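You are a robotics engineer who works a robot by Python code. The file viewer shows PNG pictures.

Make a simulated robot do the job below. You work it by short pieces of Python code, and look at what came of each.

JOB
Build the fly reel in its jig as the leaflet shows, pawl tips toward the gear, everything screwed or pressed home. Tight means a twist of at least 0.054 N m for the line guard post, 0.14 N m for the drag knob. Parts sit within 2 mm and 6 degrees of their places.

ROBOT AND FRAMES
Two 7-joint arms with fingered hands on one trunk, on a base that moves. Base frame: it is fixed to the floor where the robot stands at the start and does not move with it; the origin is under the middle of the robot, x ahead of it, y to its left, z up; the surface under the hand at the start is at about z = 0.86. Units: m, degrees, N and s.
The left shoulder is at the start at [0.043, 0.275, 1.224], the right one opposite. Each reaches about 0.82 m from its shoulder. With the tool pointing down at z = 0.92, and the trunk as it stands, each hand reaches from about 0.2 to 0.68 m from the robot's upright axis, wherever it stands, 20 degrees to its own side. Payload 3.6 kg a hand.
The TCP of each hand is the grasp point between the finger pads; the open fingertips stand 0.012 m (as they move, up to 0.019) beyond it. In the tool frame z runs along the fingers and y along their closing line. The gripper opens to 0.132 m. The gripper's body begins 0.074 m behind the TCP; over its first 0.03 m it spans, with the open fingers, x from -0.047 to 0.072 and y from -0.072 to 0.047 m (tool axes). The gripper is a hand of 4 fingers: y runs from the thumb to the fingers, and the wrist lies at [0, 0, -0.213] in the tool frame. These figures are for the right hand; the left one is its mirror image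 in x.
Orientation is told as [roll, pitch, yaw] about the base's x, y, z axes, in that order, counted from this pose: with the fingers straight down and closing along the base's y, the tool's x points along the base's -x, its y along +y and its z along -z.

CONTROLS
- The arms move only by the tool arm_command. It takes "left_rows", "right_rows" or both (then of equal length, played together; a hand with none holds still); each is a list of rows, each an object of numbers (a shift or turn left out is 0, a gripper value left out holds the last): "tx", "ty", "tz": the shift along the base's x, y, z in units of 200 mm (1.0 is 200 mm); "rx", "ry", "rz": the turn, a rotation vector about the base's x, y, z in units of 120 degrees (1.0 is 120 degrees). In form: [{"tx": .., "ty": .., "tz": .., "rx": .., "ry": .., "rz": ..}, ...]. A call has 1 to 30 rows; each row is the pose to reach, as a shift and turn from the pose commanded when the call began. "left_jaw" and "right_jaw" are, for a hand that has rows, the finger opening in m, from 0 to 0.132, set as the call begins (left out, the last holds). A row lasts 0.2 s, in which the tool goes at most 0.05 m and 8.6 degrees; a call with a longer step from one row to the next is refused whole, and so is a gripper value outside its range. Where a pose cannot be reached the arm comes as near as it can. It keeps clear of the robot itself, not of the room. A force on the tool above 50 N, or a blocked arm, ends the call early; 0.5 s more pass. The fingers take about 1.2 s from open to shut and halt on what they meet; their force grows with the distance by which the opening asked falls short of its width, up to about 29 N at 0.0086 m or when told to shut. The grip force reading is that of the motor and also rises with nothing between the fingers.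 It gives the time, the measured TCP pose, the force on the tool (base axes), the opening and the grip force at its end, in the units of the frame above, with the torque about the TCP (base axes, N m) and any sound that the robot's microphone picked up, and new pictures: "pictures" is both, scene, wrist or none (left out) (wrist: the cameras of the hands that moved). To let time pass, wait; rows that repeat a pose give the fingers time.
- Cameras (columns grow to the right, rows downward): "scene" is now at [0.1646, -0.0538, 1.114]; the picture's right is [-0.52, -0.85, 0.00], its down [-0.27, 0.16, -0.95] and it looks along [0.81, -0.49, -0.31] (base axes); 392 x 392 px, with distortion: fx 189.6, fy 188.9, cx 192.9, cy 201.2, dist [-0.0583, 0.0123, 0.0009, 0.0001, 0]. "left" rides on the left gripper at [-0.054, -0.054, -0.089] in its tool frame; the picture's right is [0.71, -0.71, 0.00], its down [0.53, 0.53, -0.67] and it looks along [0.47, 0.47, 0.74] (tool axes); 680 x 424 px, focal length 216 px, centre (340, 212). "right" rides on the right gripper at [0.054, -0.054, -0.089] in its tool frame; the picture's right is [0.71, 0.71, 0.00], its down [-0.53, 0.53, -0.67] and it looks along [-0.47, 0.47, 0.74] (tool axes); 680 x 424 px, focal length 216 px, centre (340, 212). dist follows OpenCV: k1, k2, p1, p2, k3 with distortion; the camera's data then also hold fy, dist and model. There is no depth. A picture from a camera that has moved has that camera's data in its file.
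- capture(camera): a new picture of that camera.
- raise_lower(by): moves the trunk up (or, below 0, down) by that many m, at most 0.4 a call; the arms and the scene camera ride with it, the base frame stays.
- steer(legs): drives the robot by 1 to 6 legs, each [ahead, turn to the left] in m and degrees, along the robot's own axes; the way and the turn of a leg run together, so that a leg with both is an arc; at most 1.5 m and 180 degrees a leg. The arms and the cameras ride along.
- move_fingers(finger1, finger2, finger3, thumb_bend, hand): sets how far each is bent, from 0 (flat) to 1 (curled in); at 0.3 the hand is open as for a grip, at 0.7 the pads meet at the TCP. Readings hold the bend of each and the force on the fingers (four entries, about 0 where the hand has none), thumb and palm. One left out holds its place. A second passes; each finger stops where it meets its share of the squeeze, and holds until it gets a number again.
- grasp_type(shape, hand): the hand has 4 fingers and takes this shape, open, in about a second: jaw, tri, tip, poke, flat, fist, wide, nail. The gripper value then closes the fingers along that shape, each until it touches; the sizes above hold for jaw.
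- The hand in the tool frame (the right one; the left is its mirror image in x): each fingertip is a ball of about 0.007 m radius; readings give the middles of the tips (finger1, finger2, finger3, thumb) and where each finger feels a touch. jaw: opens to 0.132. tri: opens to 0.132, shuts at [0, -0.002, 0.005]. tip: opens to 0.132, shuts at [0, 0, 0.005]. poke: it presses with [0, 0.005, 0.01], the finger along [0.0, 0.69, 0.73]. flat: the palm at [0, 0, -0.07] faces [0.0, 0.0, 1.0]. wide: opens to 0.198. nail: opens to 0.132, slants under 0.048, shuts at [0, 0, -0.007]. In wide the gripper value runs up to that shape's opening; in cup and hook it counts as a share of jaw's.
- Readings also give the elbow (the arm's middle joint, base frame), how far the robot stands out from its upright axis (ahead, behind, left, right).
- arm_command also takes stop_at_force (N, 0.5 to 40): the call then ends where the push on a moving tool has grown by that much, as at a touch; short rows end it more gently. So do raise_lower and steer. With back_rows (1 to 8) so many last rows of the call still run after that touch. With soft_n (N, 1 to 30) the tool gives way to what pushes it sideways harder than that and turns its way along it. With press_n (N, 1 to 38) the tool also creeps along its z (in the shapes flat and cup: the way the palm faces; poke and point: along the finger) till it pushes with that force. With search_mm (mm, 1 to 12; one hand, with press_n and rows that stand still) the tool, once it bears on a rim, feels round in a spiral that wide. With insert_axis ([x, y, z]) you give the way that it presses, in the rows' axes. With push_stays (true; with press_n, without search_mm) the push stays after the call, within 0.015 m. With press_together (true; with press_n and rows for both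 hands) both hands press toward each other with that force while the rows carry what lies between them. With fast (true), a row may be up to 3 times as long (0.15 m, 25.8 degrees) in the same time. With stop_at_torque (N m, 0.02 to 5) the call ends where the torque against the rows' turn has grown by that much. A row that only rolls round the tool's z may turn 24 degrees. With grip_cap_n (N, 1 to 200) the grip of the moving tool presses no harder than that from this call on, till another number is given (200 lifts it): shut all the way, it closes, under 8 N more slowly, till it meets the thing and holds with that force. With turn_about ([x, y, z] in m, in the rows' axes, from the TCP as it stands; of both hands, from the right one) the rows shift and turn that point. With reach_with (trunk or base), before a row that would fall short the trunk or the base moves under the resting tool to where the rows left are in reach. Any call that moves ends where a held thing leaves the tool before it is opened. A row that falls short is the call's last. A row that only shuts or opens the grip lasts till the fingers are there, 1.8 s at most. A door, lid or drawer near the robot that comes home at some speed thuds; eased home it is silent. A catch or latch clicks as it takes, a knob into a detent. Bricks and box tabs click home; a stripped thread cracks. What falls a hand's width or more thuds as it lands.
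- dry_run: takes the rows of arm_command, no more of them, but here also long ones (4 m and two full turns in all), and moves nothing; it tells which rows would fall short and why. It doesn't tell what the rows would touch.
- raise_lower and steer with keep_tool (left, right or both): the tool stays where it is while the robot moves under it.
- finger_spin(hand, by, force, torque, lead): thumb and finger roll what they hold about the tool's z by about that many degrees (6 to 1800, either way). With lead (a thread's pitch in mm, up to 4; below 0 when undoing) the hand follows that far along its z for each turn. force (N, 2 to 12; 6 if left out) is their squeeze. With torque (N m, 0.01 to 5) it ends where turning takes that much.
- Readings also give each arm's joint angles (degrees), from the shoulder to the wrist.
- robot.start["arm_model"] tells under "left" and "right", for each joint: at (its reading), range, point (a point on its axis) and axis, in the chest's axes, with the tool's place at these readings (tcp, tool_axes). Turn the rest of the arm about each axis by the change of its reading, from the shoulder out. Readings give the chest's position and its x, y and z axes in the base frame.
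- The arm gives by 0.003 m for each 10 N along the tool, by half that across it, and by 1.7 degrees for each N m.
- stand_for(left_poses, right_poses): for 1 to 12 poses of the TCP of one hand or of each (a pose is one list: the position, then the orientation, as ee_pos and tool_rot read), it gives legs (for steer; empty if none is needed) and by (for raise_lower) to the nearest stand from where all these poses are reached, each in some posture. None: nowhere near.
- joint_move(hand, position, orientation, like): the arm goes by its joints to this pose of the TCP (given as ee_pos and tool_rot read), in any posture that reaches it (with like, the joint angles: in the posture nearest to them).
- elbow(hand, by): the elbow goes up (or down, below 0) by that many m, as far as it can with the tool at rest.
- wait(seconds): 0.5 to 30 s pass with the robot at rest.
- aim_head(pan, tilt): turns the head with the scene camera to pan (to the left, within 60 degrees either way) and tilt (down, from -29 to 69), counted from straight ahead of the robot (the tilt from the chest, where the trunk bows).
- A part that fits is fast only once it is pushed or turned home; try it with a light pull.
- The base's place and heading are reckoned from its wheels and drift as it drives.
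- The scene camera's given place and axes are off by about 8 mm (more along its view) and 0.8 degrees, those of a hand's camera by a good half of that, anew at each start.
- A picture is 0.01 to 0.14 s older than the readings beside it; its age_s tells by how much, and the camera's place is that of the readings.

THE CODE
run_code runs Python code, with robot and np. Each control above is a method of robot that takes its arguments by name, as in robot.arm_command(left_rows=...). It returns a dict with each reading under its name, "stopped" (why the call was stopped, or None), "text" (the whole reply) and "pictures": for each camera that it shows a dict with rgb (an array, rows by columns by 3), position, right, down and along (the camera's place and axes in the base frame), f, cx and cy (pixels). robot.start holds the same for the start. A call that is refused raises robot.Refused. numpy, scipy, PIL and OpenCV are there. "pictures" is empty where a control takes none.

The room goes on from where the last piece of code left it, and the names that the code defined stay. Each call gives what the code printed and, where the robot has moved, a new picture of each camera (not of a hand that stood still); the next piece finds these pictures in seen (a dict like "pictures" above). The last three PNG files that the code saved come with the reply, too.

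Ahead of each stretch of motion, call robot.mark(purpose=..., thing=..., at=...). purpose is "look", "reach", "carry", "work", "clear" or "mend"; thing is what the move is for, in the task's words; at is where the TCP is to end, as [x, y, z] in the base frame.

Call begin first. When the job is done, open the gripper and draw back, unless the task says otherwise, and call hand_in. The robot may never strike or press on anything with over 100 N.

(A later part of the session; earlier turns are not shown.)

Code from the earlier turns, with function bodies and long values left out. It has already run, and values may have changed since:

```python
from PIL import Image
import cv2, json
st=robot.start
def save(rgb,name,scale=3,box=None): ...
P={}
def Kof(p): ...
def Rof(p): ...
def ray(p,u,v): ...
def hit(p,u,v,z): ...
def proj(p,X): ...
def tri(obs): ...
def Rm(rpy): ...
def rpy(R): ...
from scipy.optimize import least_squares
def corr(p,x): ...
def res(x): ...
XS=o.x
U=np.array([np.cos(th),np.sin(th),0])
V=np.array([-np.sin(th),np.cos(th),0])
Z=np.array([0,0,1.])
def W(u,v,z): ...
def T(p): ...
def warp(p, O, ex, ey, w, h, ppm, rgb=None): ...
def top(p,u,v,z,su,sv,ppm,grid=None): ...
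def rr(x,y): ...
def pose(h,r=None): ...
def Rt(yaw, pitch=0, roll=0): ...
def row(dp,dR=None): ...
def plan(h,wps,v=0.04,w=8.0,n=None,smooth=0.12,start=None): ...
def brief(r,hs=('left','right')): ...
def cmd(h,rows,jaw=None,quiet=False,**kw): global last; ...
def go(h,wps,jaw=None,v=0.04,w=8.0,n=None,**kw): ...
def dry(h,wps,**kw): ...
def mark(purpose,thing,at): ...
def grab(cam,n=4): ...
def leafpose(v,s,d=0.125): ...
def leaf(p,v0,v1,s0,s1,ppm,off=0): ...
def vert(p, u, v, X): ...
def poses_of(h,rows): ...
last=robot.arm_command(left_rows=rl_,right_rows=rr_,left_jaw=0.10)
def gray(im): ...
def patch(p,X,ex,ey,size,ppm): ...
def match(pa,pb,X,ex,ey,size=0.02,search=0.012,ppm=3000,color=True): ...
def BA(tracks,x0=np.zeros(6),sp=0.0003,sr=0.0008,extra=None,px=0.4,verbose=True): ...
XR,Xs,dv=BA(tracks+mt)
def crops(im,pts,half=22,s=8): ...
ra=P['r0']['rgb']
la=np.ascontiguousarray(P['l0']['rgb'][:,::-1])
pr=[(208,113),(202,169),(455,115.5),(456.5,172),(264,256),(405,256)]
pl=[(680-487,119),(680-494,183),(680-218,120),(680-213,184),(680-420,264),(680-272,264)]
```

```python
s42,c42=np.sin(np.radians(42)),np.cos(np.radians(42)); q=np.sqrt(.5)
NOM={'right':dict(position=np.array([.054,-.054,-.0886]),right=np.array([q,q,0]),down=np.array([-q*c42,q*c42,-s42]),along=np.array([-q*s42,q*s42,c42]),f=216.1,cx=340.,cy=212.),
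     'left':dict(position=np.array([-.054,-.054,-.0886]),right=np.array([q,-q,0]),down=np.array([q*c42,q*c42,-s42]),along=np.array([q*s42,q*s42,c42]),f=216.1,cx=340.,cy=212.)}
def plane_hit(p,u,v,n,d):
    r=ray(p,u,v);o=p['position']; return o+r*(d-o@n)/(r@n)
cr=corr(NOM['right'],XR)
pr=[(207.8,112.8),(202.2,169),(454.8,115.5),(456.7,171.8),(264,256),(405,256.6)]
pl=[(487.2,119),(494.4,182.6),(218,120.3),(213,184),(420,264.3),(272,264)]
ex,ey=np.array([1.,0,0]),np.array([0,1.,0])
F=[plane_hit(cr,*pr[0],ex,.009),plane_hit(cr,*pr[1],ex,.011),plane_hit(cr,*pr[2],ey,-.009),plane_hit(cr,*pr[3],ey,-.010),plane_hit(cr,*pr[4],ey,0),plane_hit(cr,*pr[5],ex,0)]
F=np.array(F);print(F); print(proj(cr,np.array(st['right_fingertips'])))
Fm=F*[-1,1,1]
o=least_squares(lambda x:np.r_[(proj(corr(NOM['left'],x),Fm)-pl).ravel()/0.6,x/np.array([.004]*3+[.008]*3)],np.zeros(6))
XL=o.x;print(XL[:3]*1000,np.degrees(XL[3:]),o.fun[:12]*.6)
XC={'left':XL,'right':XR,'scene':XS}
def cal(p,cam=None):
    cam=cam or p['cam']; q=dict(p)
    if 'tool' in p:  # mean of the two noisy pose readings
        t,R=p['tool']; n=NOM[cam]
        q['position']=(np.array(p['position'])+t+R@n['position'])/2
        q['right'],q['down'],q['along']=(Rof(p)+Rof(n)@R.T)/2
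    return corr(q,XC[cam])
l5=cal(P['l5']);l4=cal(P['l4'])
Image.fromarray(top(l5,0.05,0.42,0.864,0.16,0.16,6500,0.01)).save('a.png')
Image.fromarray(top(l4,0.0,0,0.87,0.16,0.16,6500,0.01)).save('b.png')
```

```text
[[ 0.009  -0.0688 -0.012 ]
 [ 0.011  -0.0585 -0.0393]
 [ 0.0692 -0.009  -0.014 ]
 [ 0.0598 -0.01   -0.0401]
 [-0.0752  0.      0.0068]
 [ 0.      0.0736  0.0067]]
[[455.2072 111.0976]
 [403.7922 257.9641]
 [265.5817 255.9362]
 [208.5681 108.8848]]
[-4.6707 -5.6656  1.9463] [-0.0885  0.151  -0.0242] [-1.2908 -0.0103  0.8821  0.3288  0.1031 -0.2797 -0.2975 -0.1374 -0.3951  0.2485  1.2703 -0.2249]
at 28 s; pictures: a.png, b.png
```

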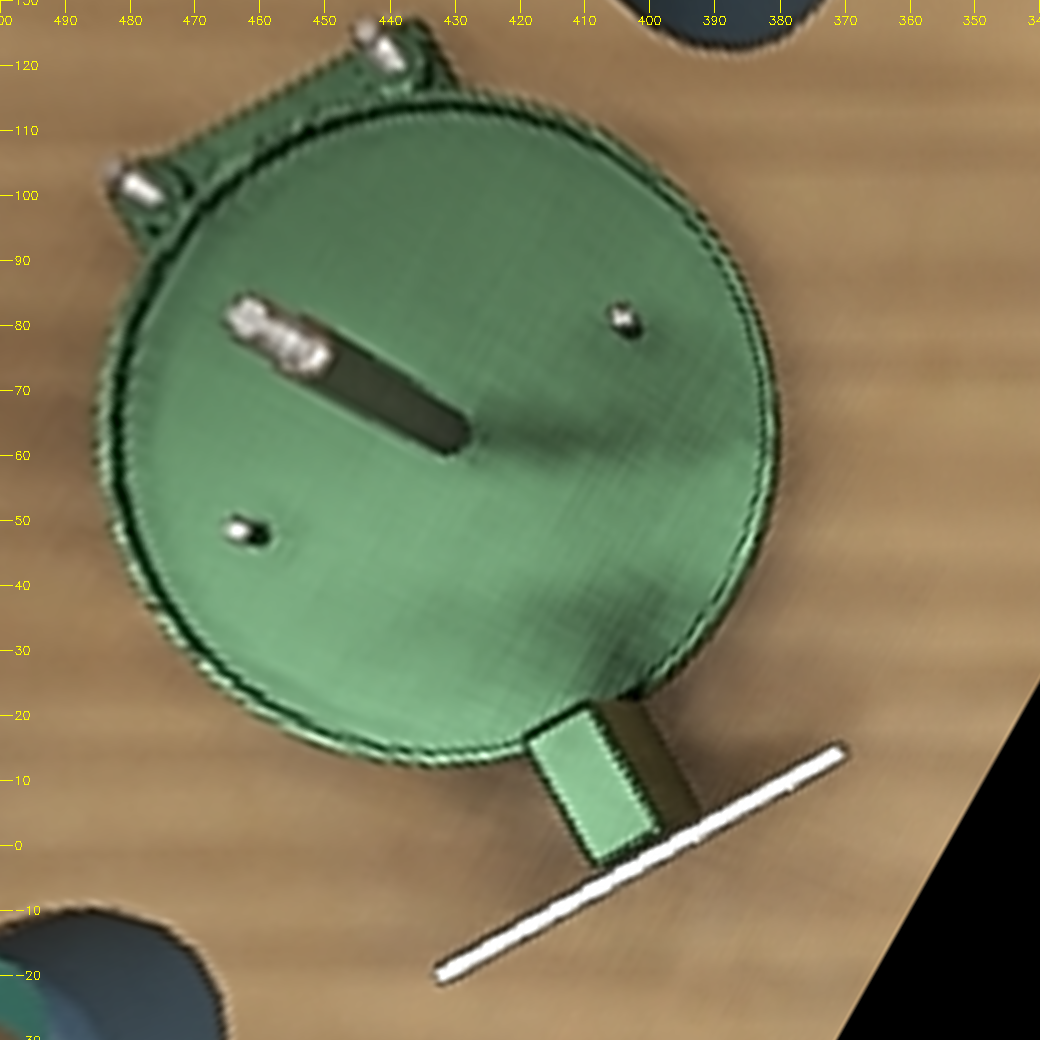

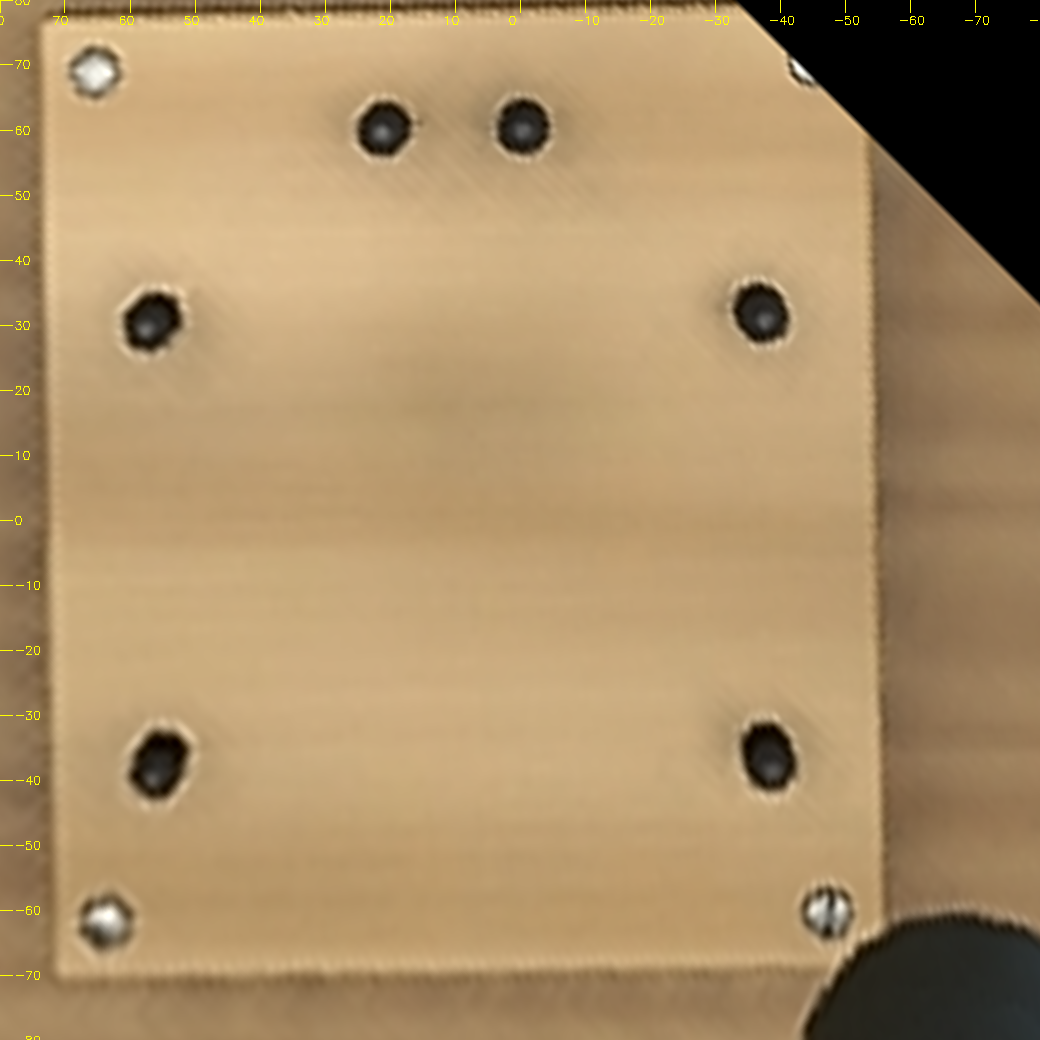

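```python
tg=W(0.0638,0.4312,0.911)
mark('reach','reel frame',tg)
go('left',[(tg+0.05*Z,Rt(-75)),(tg,None,0.02)],jaw=0.04,v=0.03)
print(last['left_fingertips'])
P['l6']=grab('left',6); l6=cal(P['l6'])
im=P['l6']['rgb'].copy()
def draw(p,curves,box,s,name=None,col=(255,0,0)):
    im=cv2.resize(p['rgb'][box[1]:box[3],box[0]:box[2]],None,fx=s,fy=s,interpolation=cv2.INTER_CUBIC)
    for c in curves:
        uv=(proj(p,np.array(c))-box[:2])*s
        for a in uv: cv2.circle(im,(int(a[0]*16),int(a[1]*16)),16,col,-1,cv2.LINE_AA,4)
    if name: Image.fromarray(im).save(name)
    return im
def circ(c,r,n=36,R=None):
    a=np.linspace(0,2*np.pi,n,endpoint=False); d=np.c_[np.cos(a),np.sin(a),0*a]*r
    return c+(d if R is None else d@R.T)
draw(l6,[circ(W(0.0638,0.4312,z),r,16) for z,r in [(0.864,.0035),(0.917,.0035),(0.932,.0025)]]+[circ(W(0.0638,0.4312,0.866),.052,72)],(220,0,460,300),4.5,'a.png');
```

```text
t 29.2 stopped: None
left uvz [ 64.5 431.7 910.8] rpy [  0.    0.2 -75.3] F [0.4, 0.9, 0.0] M [-0.01, -0.01, 0.03] gap 0.0467 grip 7.0 q [75.6, 73.7, -92.4, 101.3, -88.4, 65.2, -123.0]
  >> left joints allow a turn about the tool's z of: [50.0, -290.0]
[[-0.0267, -0.0002, 0.0052], [0.0001, 0.027, 0.0052], [0.0274, 0.0005, 0.0056], [-0.0003, -0.0307, 0.0055]]
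at 29 s; pictures: scene, left, a.png
```

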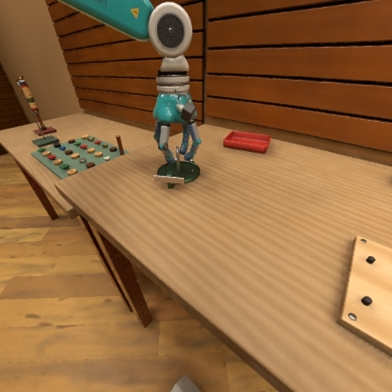

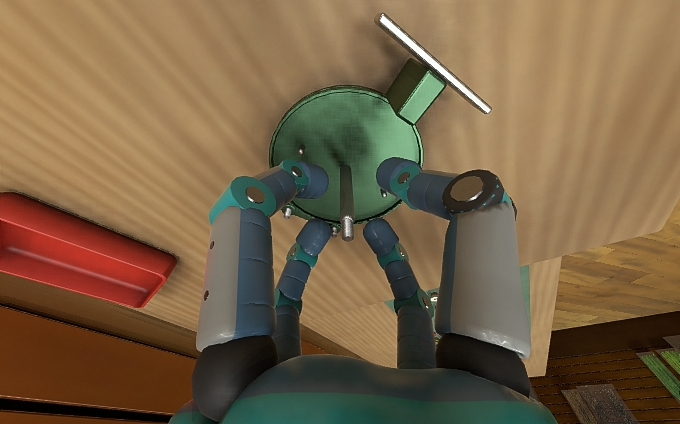

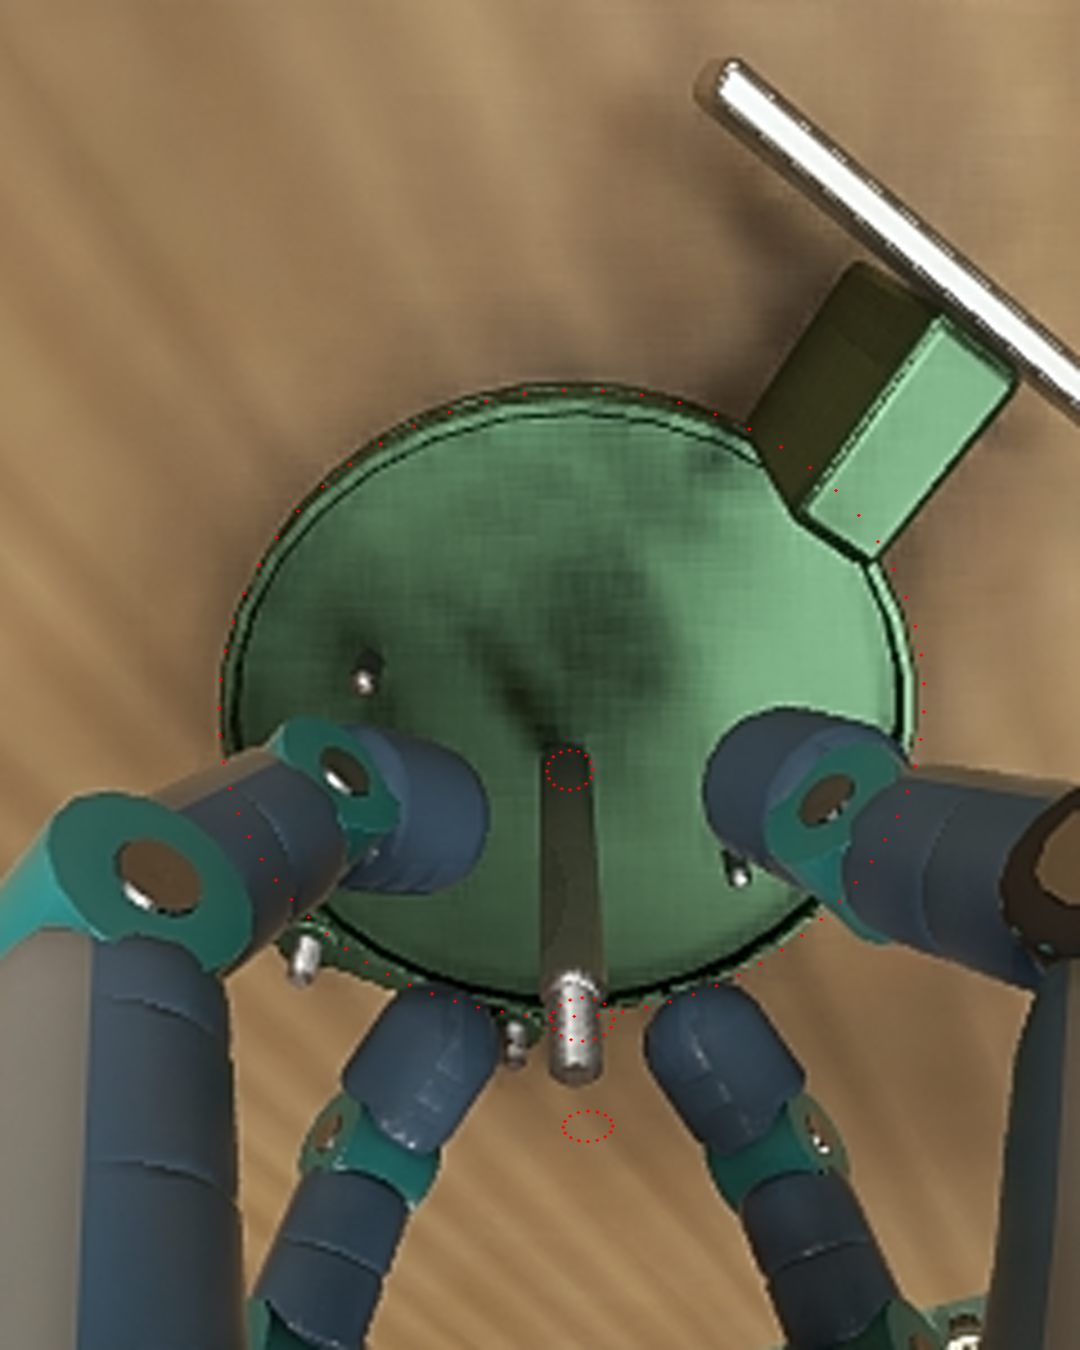

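```python
print([ (k,last[k]) for k in last if k.startswith('left_') ])
def p6(x,y): return (220+x/4.5,y/4.5)
def p5(x,y): return (150+x/4,20+y/4)
tl=[]
for n,a,b in [('top',p6(577,1066),p5(762,571)),('base',p6(566,768),p5(762,449)),('shoulder',p6(574,988),p5(762,540)),('pinL',p6(365,682),p5(647,392)),('pinR',p6(739,878),p5(866,523)),('stem1',p6(803,512),p5(879,282)),('stem2',p6(1015,380),p5(977,208)),('stem3',p6(942,319),p5(939,183)),('stud',p6(301,975),p5(598,588)),('stud2',p6(515,1058),p5(731,651))]:
    A,e=tri([(l6,*a),(l5,*b)]); print(n,T(A)*1000,e, (pose('left')[1].T@(A-pose('left')[0]))*1000)
```

```text
[('left_ee_pos', [0.6736, 0.0199, 0.9108]), ('left_tool_rot', [0.0, 0.2, -92.2]), ('left_contact_force', [0.4, 0.9, 0.0]), ('left_ft_torque', [-0.01, -0.01, 0.03]), ('left_finger_gap', 0.0467), ('left_finger_force', 7.0), ('left_shape', 'jaw'), ('left_bend', [0.58, 0.58, 0.58, 0.55]), ('left_finger forces', [0.0, 0.0, 0.1, 0.0, 0.1, 0.1]), ('left_fingertips', [[-0.0267, -0.0002, 0.0052], [0.0001, 0.027, 0.0052], [0.0274, 0.0005, 0.0056], [-0.0003, -0.0307, 0.0055]]), ('left_joint angles', [75.6, 73.7, -92.4, 101.3, -88.4, 65.2, -123.0]), ('left_elbow', [0.5149, 0.2298, 1.2449])]
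top [ 65.1282 432.8716 922.04  ] [array([ 0.8, -0.1]), array([-0.4,  0. ])] [  0.9635   0.9338 -11.2367]
base [ 63.2463 429.8266 865.7338] [array([ 0.6, -0.1]), array([-0.4,  0.1])] [-1.7008 -1.6591 45.0605]
shoulder [ 64.3465 431.4919 911.3047] [array([ 0.8, -0.1]), array([-0.5,  0. ])] [-0.2101 -0.1724 -0.5055]
pinL [ 80.3525 403.0257 867.348 ] [array([0.8, 0.3]), array([-0.5, -0.2])] [-31.9594   8.0862  43.3407]
pinR [ 48.2331 460.0946 868.6985] [array([ 0.4, -0.2]), array([-0.3,  0.1])] [31.3963 -8.5002 42.2114]
stem1 [ 21.0295 405.5655 882.3339] [array([-0.,  0.]), array([ 0., -0.])] [-14.3969 -48.6506  28.416 ]
stem2 [ -0.767  402.2618 886.6747] [array([ 0.3, -0.6]), array([-0.1,  0.3])] [-12.0463 -70.572   24.0834]
stem3 [  3.5941 395.0819 883.4461] [array([-0.2,  0.6]), array([ 0.1, -0.4])] [-20.1091 -68.1756  27.2839]
stud [120.7133 439.0694 872.2247] [array([0.3, 0.1]), array([-0.2, -0.1])] [-7.3205 56.2722 38.55  ]
stud2 [ 99.0006 474.5421 873.6136] [array([ 0.5, -0. ]), array([-0.4,  0. ])] [32.5054 44.2717 37.3001]
at 29 s; pictures: none, as the robot has not moved
```

```python
cmd('left',[row([0,0,-0.004])]*6,jaw=0.0,grip_cap_n=18)
print(last['left_fingertips'],last['left_finger forces'],last['left_bend'])
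P['l7']=grab('left',4); l7=cal(P['l7'])
draw(l7,[circ(W(0.0641,0.4312,0.8665),.0515,72)],(220,0,520,300),4,'a.png');
```

```text
t 31.0 stopped: None
left uvz [ 65.4 432.9 907.3] rpy [  0.    0.2 -75.3] F [-0.1, -0.8, 0.6] M [0.02, -0.06, -0.02] gap 0.0012 grip 17.9 q [75.3, 73.6, -92.4, 101.2, -88.7, 64.8, -122.9]
  >> left joints allow a turn about the tool's z of: [50.0, -290.0]
[[-0.0089, 0.0001, 0.0065], [-0.0003, 0.009, 0.0061], [0.0077, 0.0003, 0.0055], [-0.0002, -0.008, 0.0059]] [4.4, 4.4, 4.4, 0.0, 3.3, 0.1] [0.68, 0.68, 0.69, 0.7]
at 31 s; pictures: scene, left, a.png
```

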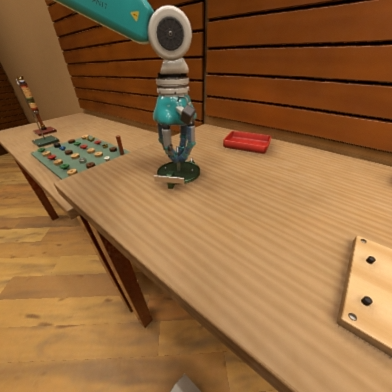

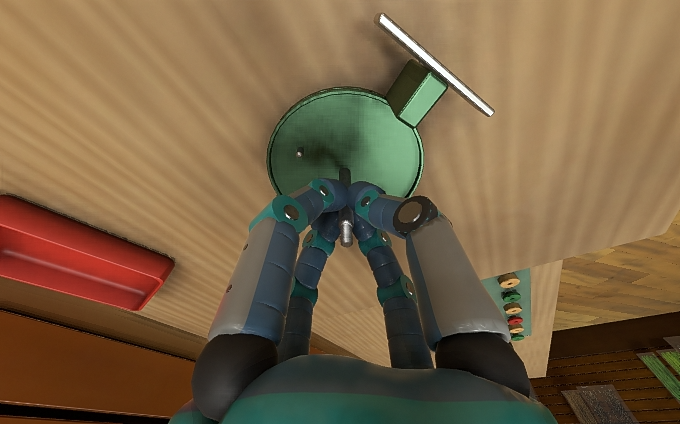

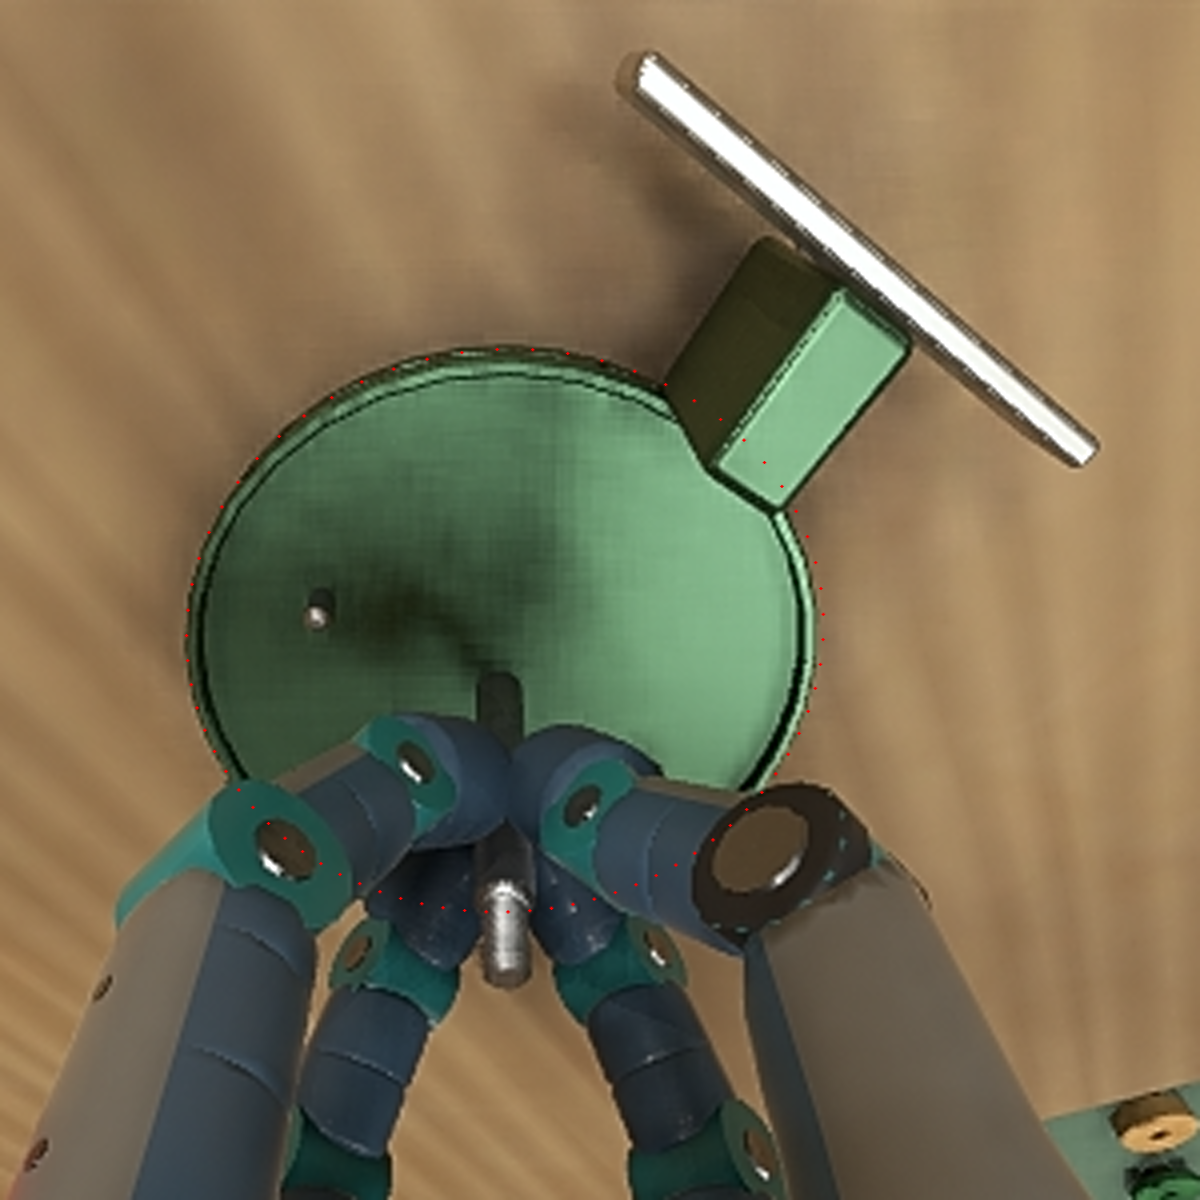

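```python
JC=np.array([-0.0025,0.0092])
mark('carry','reel frame',W(JC[0],JC[1],0.917))
cmd('left',[row([0,0,z]) for z in (0.004,0.012,0.025,0.04)])
print(last['left_fingertips'],last['left_finger forces'])
P['l8']=grab('left',4)
Image.fromarray(np.hstack([cv2.resize(P[k]['rgb'][0:260,250:510],None,fx=3,fy=3,interpolation=cv2.INTER_CUBIC) for k in ('l7','l8')])).save('a.png')
```

```text
t 32.3 stopped: None
left uvz [ 64.1 430.8 947.6] rpy [  0.    0.2 -75.3] F [0.4, -0.3, -1.4] M [-0.02, -0.01, -0.02] gap 0.0019 grip 17.8 q [78.6, 76.4, -90.2, 103.5, -85.9, 69.4, -123.2]
  >> left joints allow a turn about the tool's z of: [40.0, -290.0]
[[-0.0078, -0.0007, 0.0064], [0.0001, 0.0078, 0.0061], [0.007, -0.0001, 0.0052], [-0.0007, -0.0075, 0.0038]] [17.2, 17.3, 17.2, 0.1, 15.9, 0.0]
at 32 s; pictures: scene, left, a.png
```

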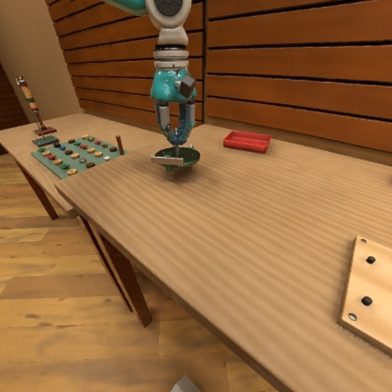

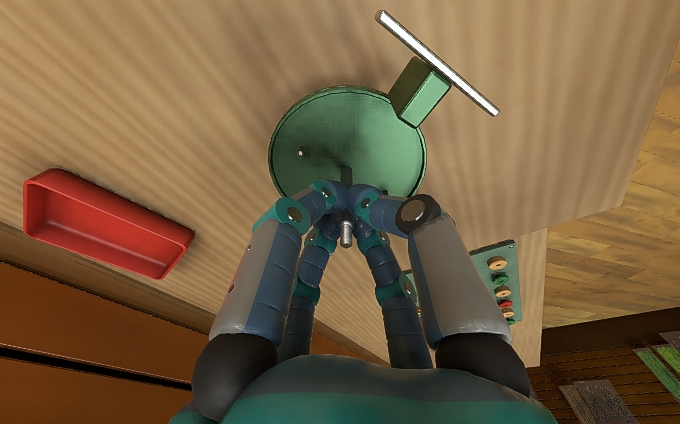

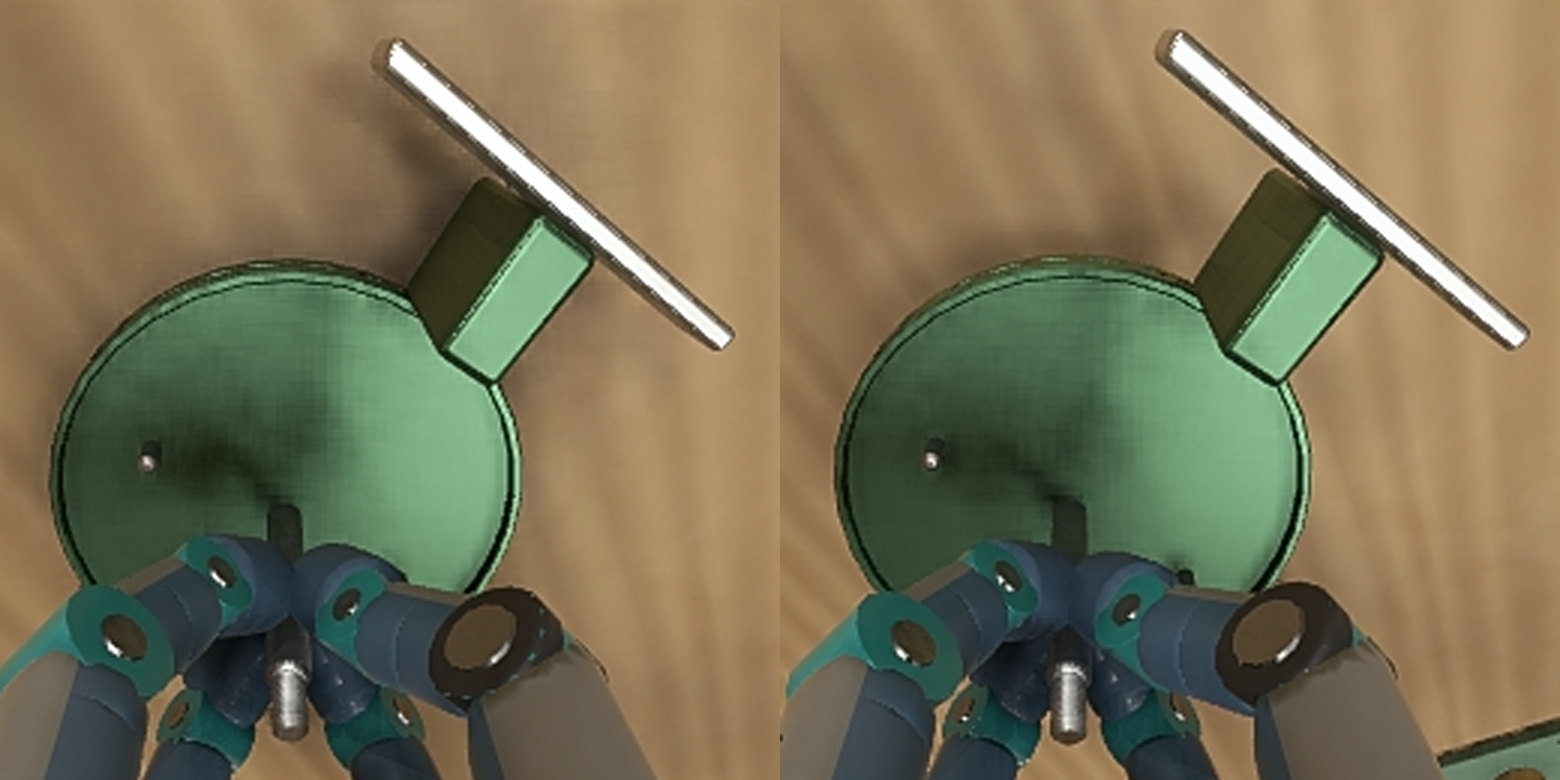

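```python
tg=W(JC[0],JC[1],0.937)
Rf=Rt(76.7)
Rmid=Rt(76.7-15)
go('left',[(W(0.005,0.05,0.96),Rmid),(tg,Rf)],v=0.035,w=7.5)
P['l9']=grab('left',6); l9=cal(P['l9'])
Image.fromarray(top(l9,0.0,0.01,0.872,0.2,0.2,5500,0.01)).save('a.png')
Image.fromarray(np.hstack([cv2.resize(P[k]['rgb'][0:260,250:510],None,fx=3,fy=3,interpolation=cv2.INTER_CUBIC) for k in ('l8','l9')])).save('b.png')
```

```text
t 36.9 stopped: None
left uvz [ -1.   10.5 936.5] rpy [ 0.1 -0.2 76.7] F [-0.4, 0.6, -0.7] M [0.01, 0.03, -0.02] gap 0.0019 grip 17.9 q [93.4, 14.5, -89.3, 87.6, -87.5, 73.7, 77.2]
  >> left joints allow a turn about the tool's z of: [250.0, -90.0]
at 37 s; pictures: scene, left, a.png, b.png
```

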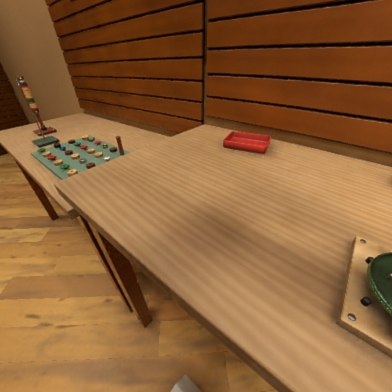

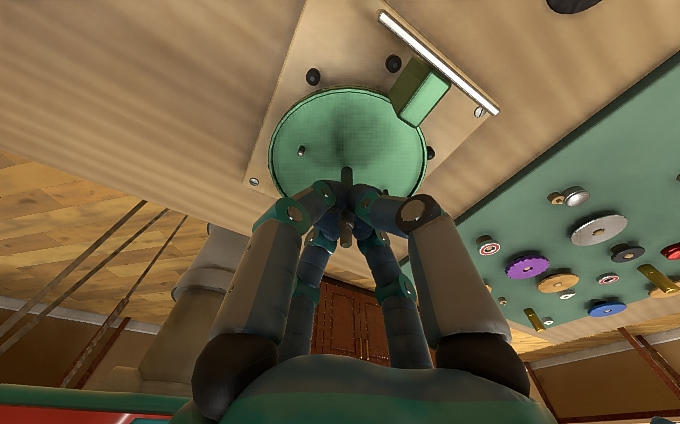

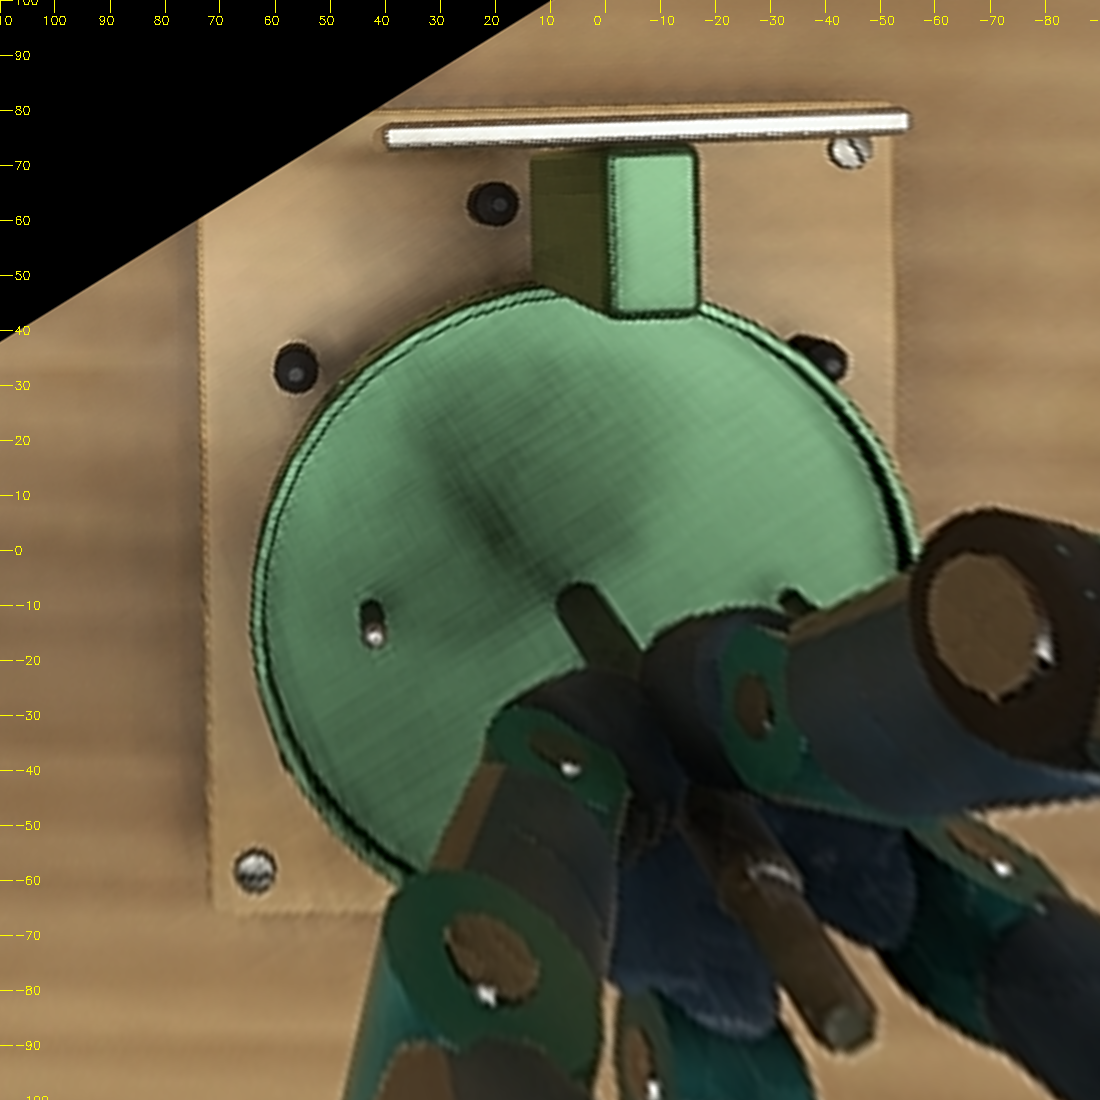

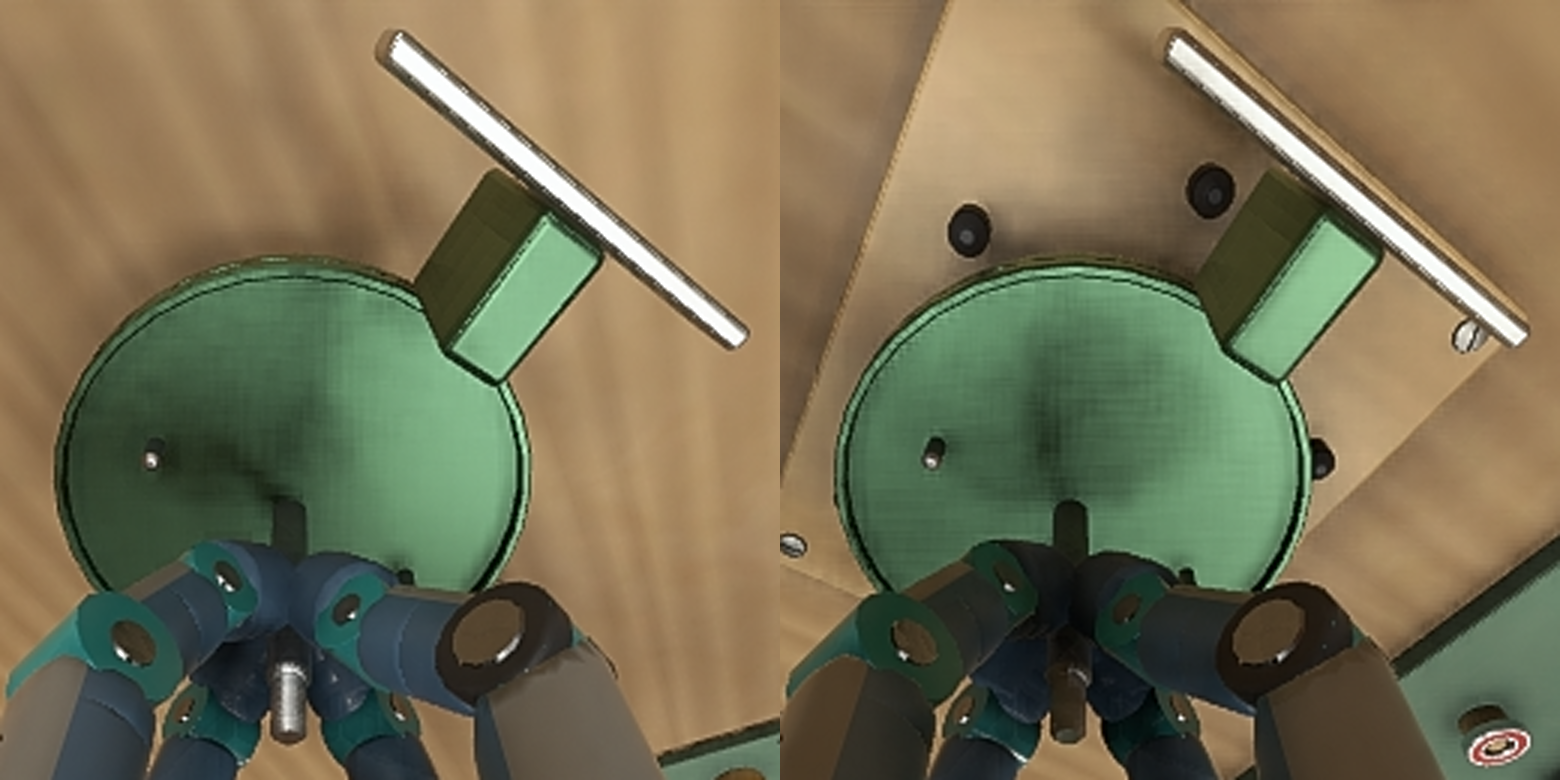

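```python
P['r3']['cam']='right';P['l3']['cam']='left'
CV={k:cal(P[k]) for k in ['r3','r5','l4','l9','L1','L4','L5','L6']}
feat={'jFL':(-0.060,0.0635,.873,.014),'jFR':(-0.059,-0.047,.873,.014),'jBL':(0.070,0.065,.873,.014),'jBR':(0.071,-0.045,.873,.014),
'mFL':(-0.105,-0.134,.866,.012),'mBL':(0.158,-0.134,.866,.012),'mBR':(0.158,-0.463,.866,.012),'mFR':(-0.105,-0.463,.866,.012),
'steelA':(-0.074,-0.160,.88,.014),'steelB':(0.064,-0.229,.88,.014),'gear':(-0.005,-0.229,.882,.014),'corkA':(-0.074,-0.2295,.88,.014),'corkB':(-0.004,-0.2986,.88,.014),'washer':(0.064,-0.2986,.88,.014),'blue':(-0.004,-0.437,.88,.014),'corkC':(0.064,-0.437,.88,.014),'brgA':(-0.004,-0.160,.882,.014),'brgB':(0.029,-0.356,.8738,.014),'disc':(0.145,-0.046,.863,.014)}
def sheet(names,views,size=0.03,ppm=3500):
    rows=[]
    for k in views:
        r_=[]
        for n in names:
            X=W(*feat[n][:3]); im=patch(CV[k],X,-V,-U,size,ppm).copy(); m=im.shape[0]//2
            cv2.line(im,(m-5,m),(m+5,m),(255,0,0),1);cv2.line(im,(m,m-5),(m,m+5),(255,0,0),1); cv2.putText(im,k+' '+n,(2,10),0,0.35,(255,255,0),1)
            r_.append(im)
        rows.append(np.hstack(r_))
    return np.vstack(rows)
nm=list(feat)
Image.fromarray(sheet(nm[:8]+['disc'],list(CV),0.03,5000)).save('a.png')
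Image.fromarray(sheet(nm[8:18],['r3','r5','l4','l9'],0.03,5000)).save('b.png')
```

```text
at 37 s; pictures: a.png, b.png
```

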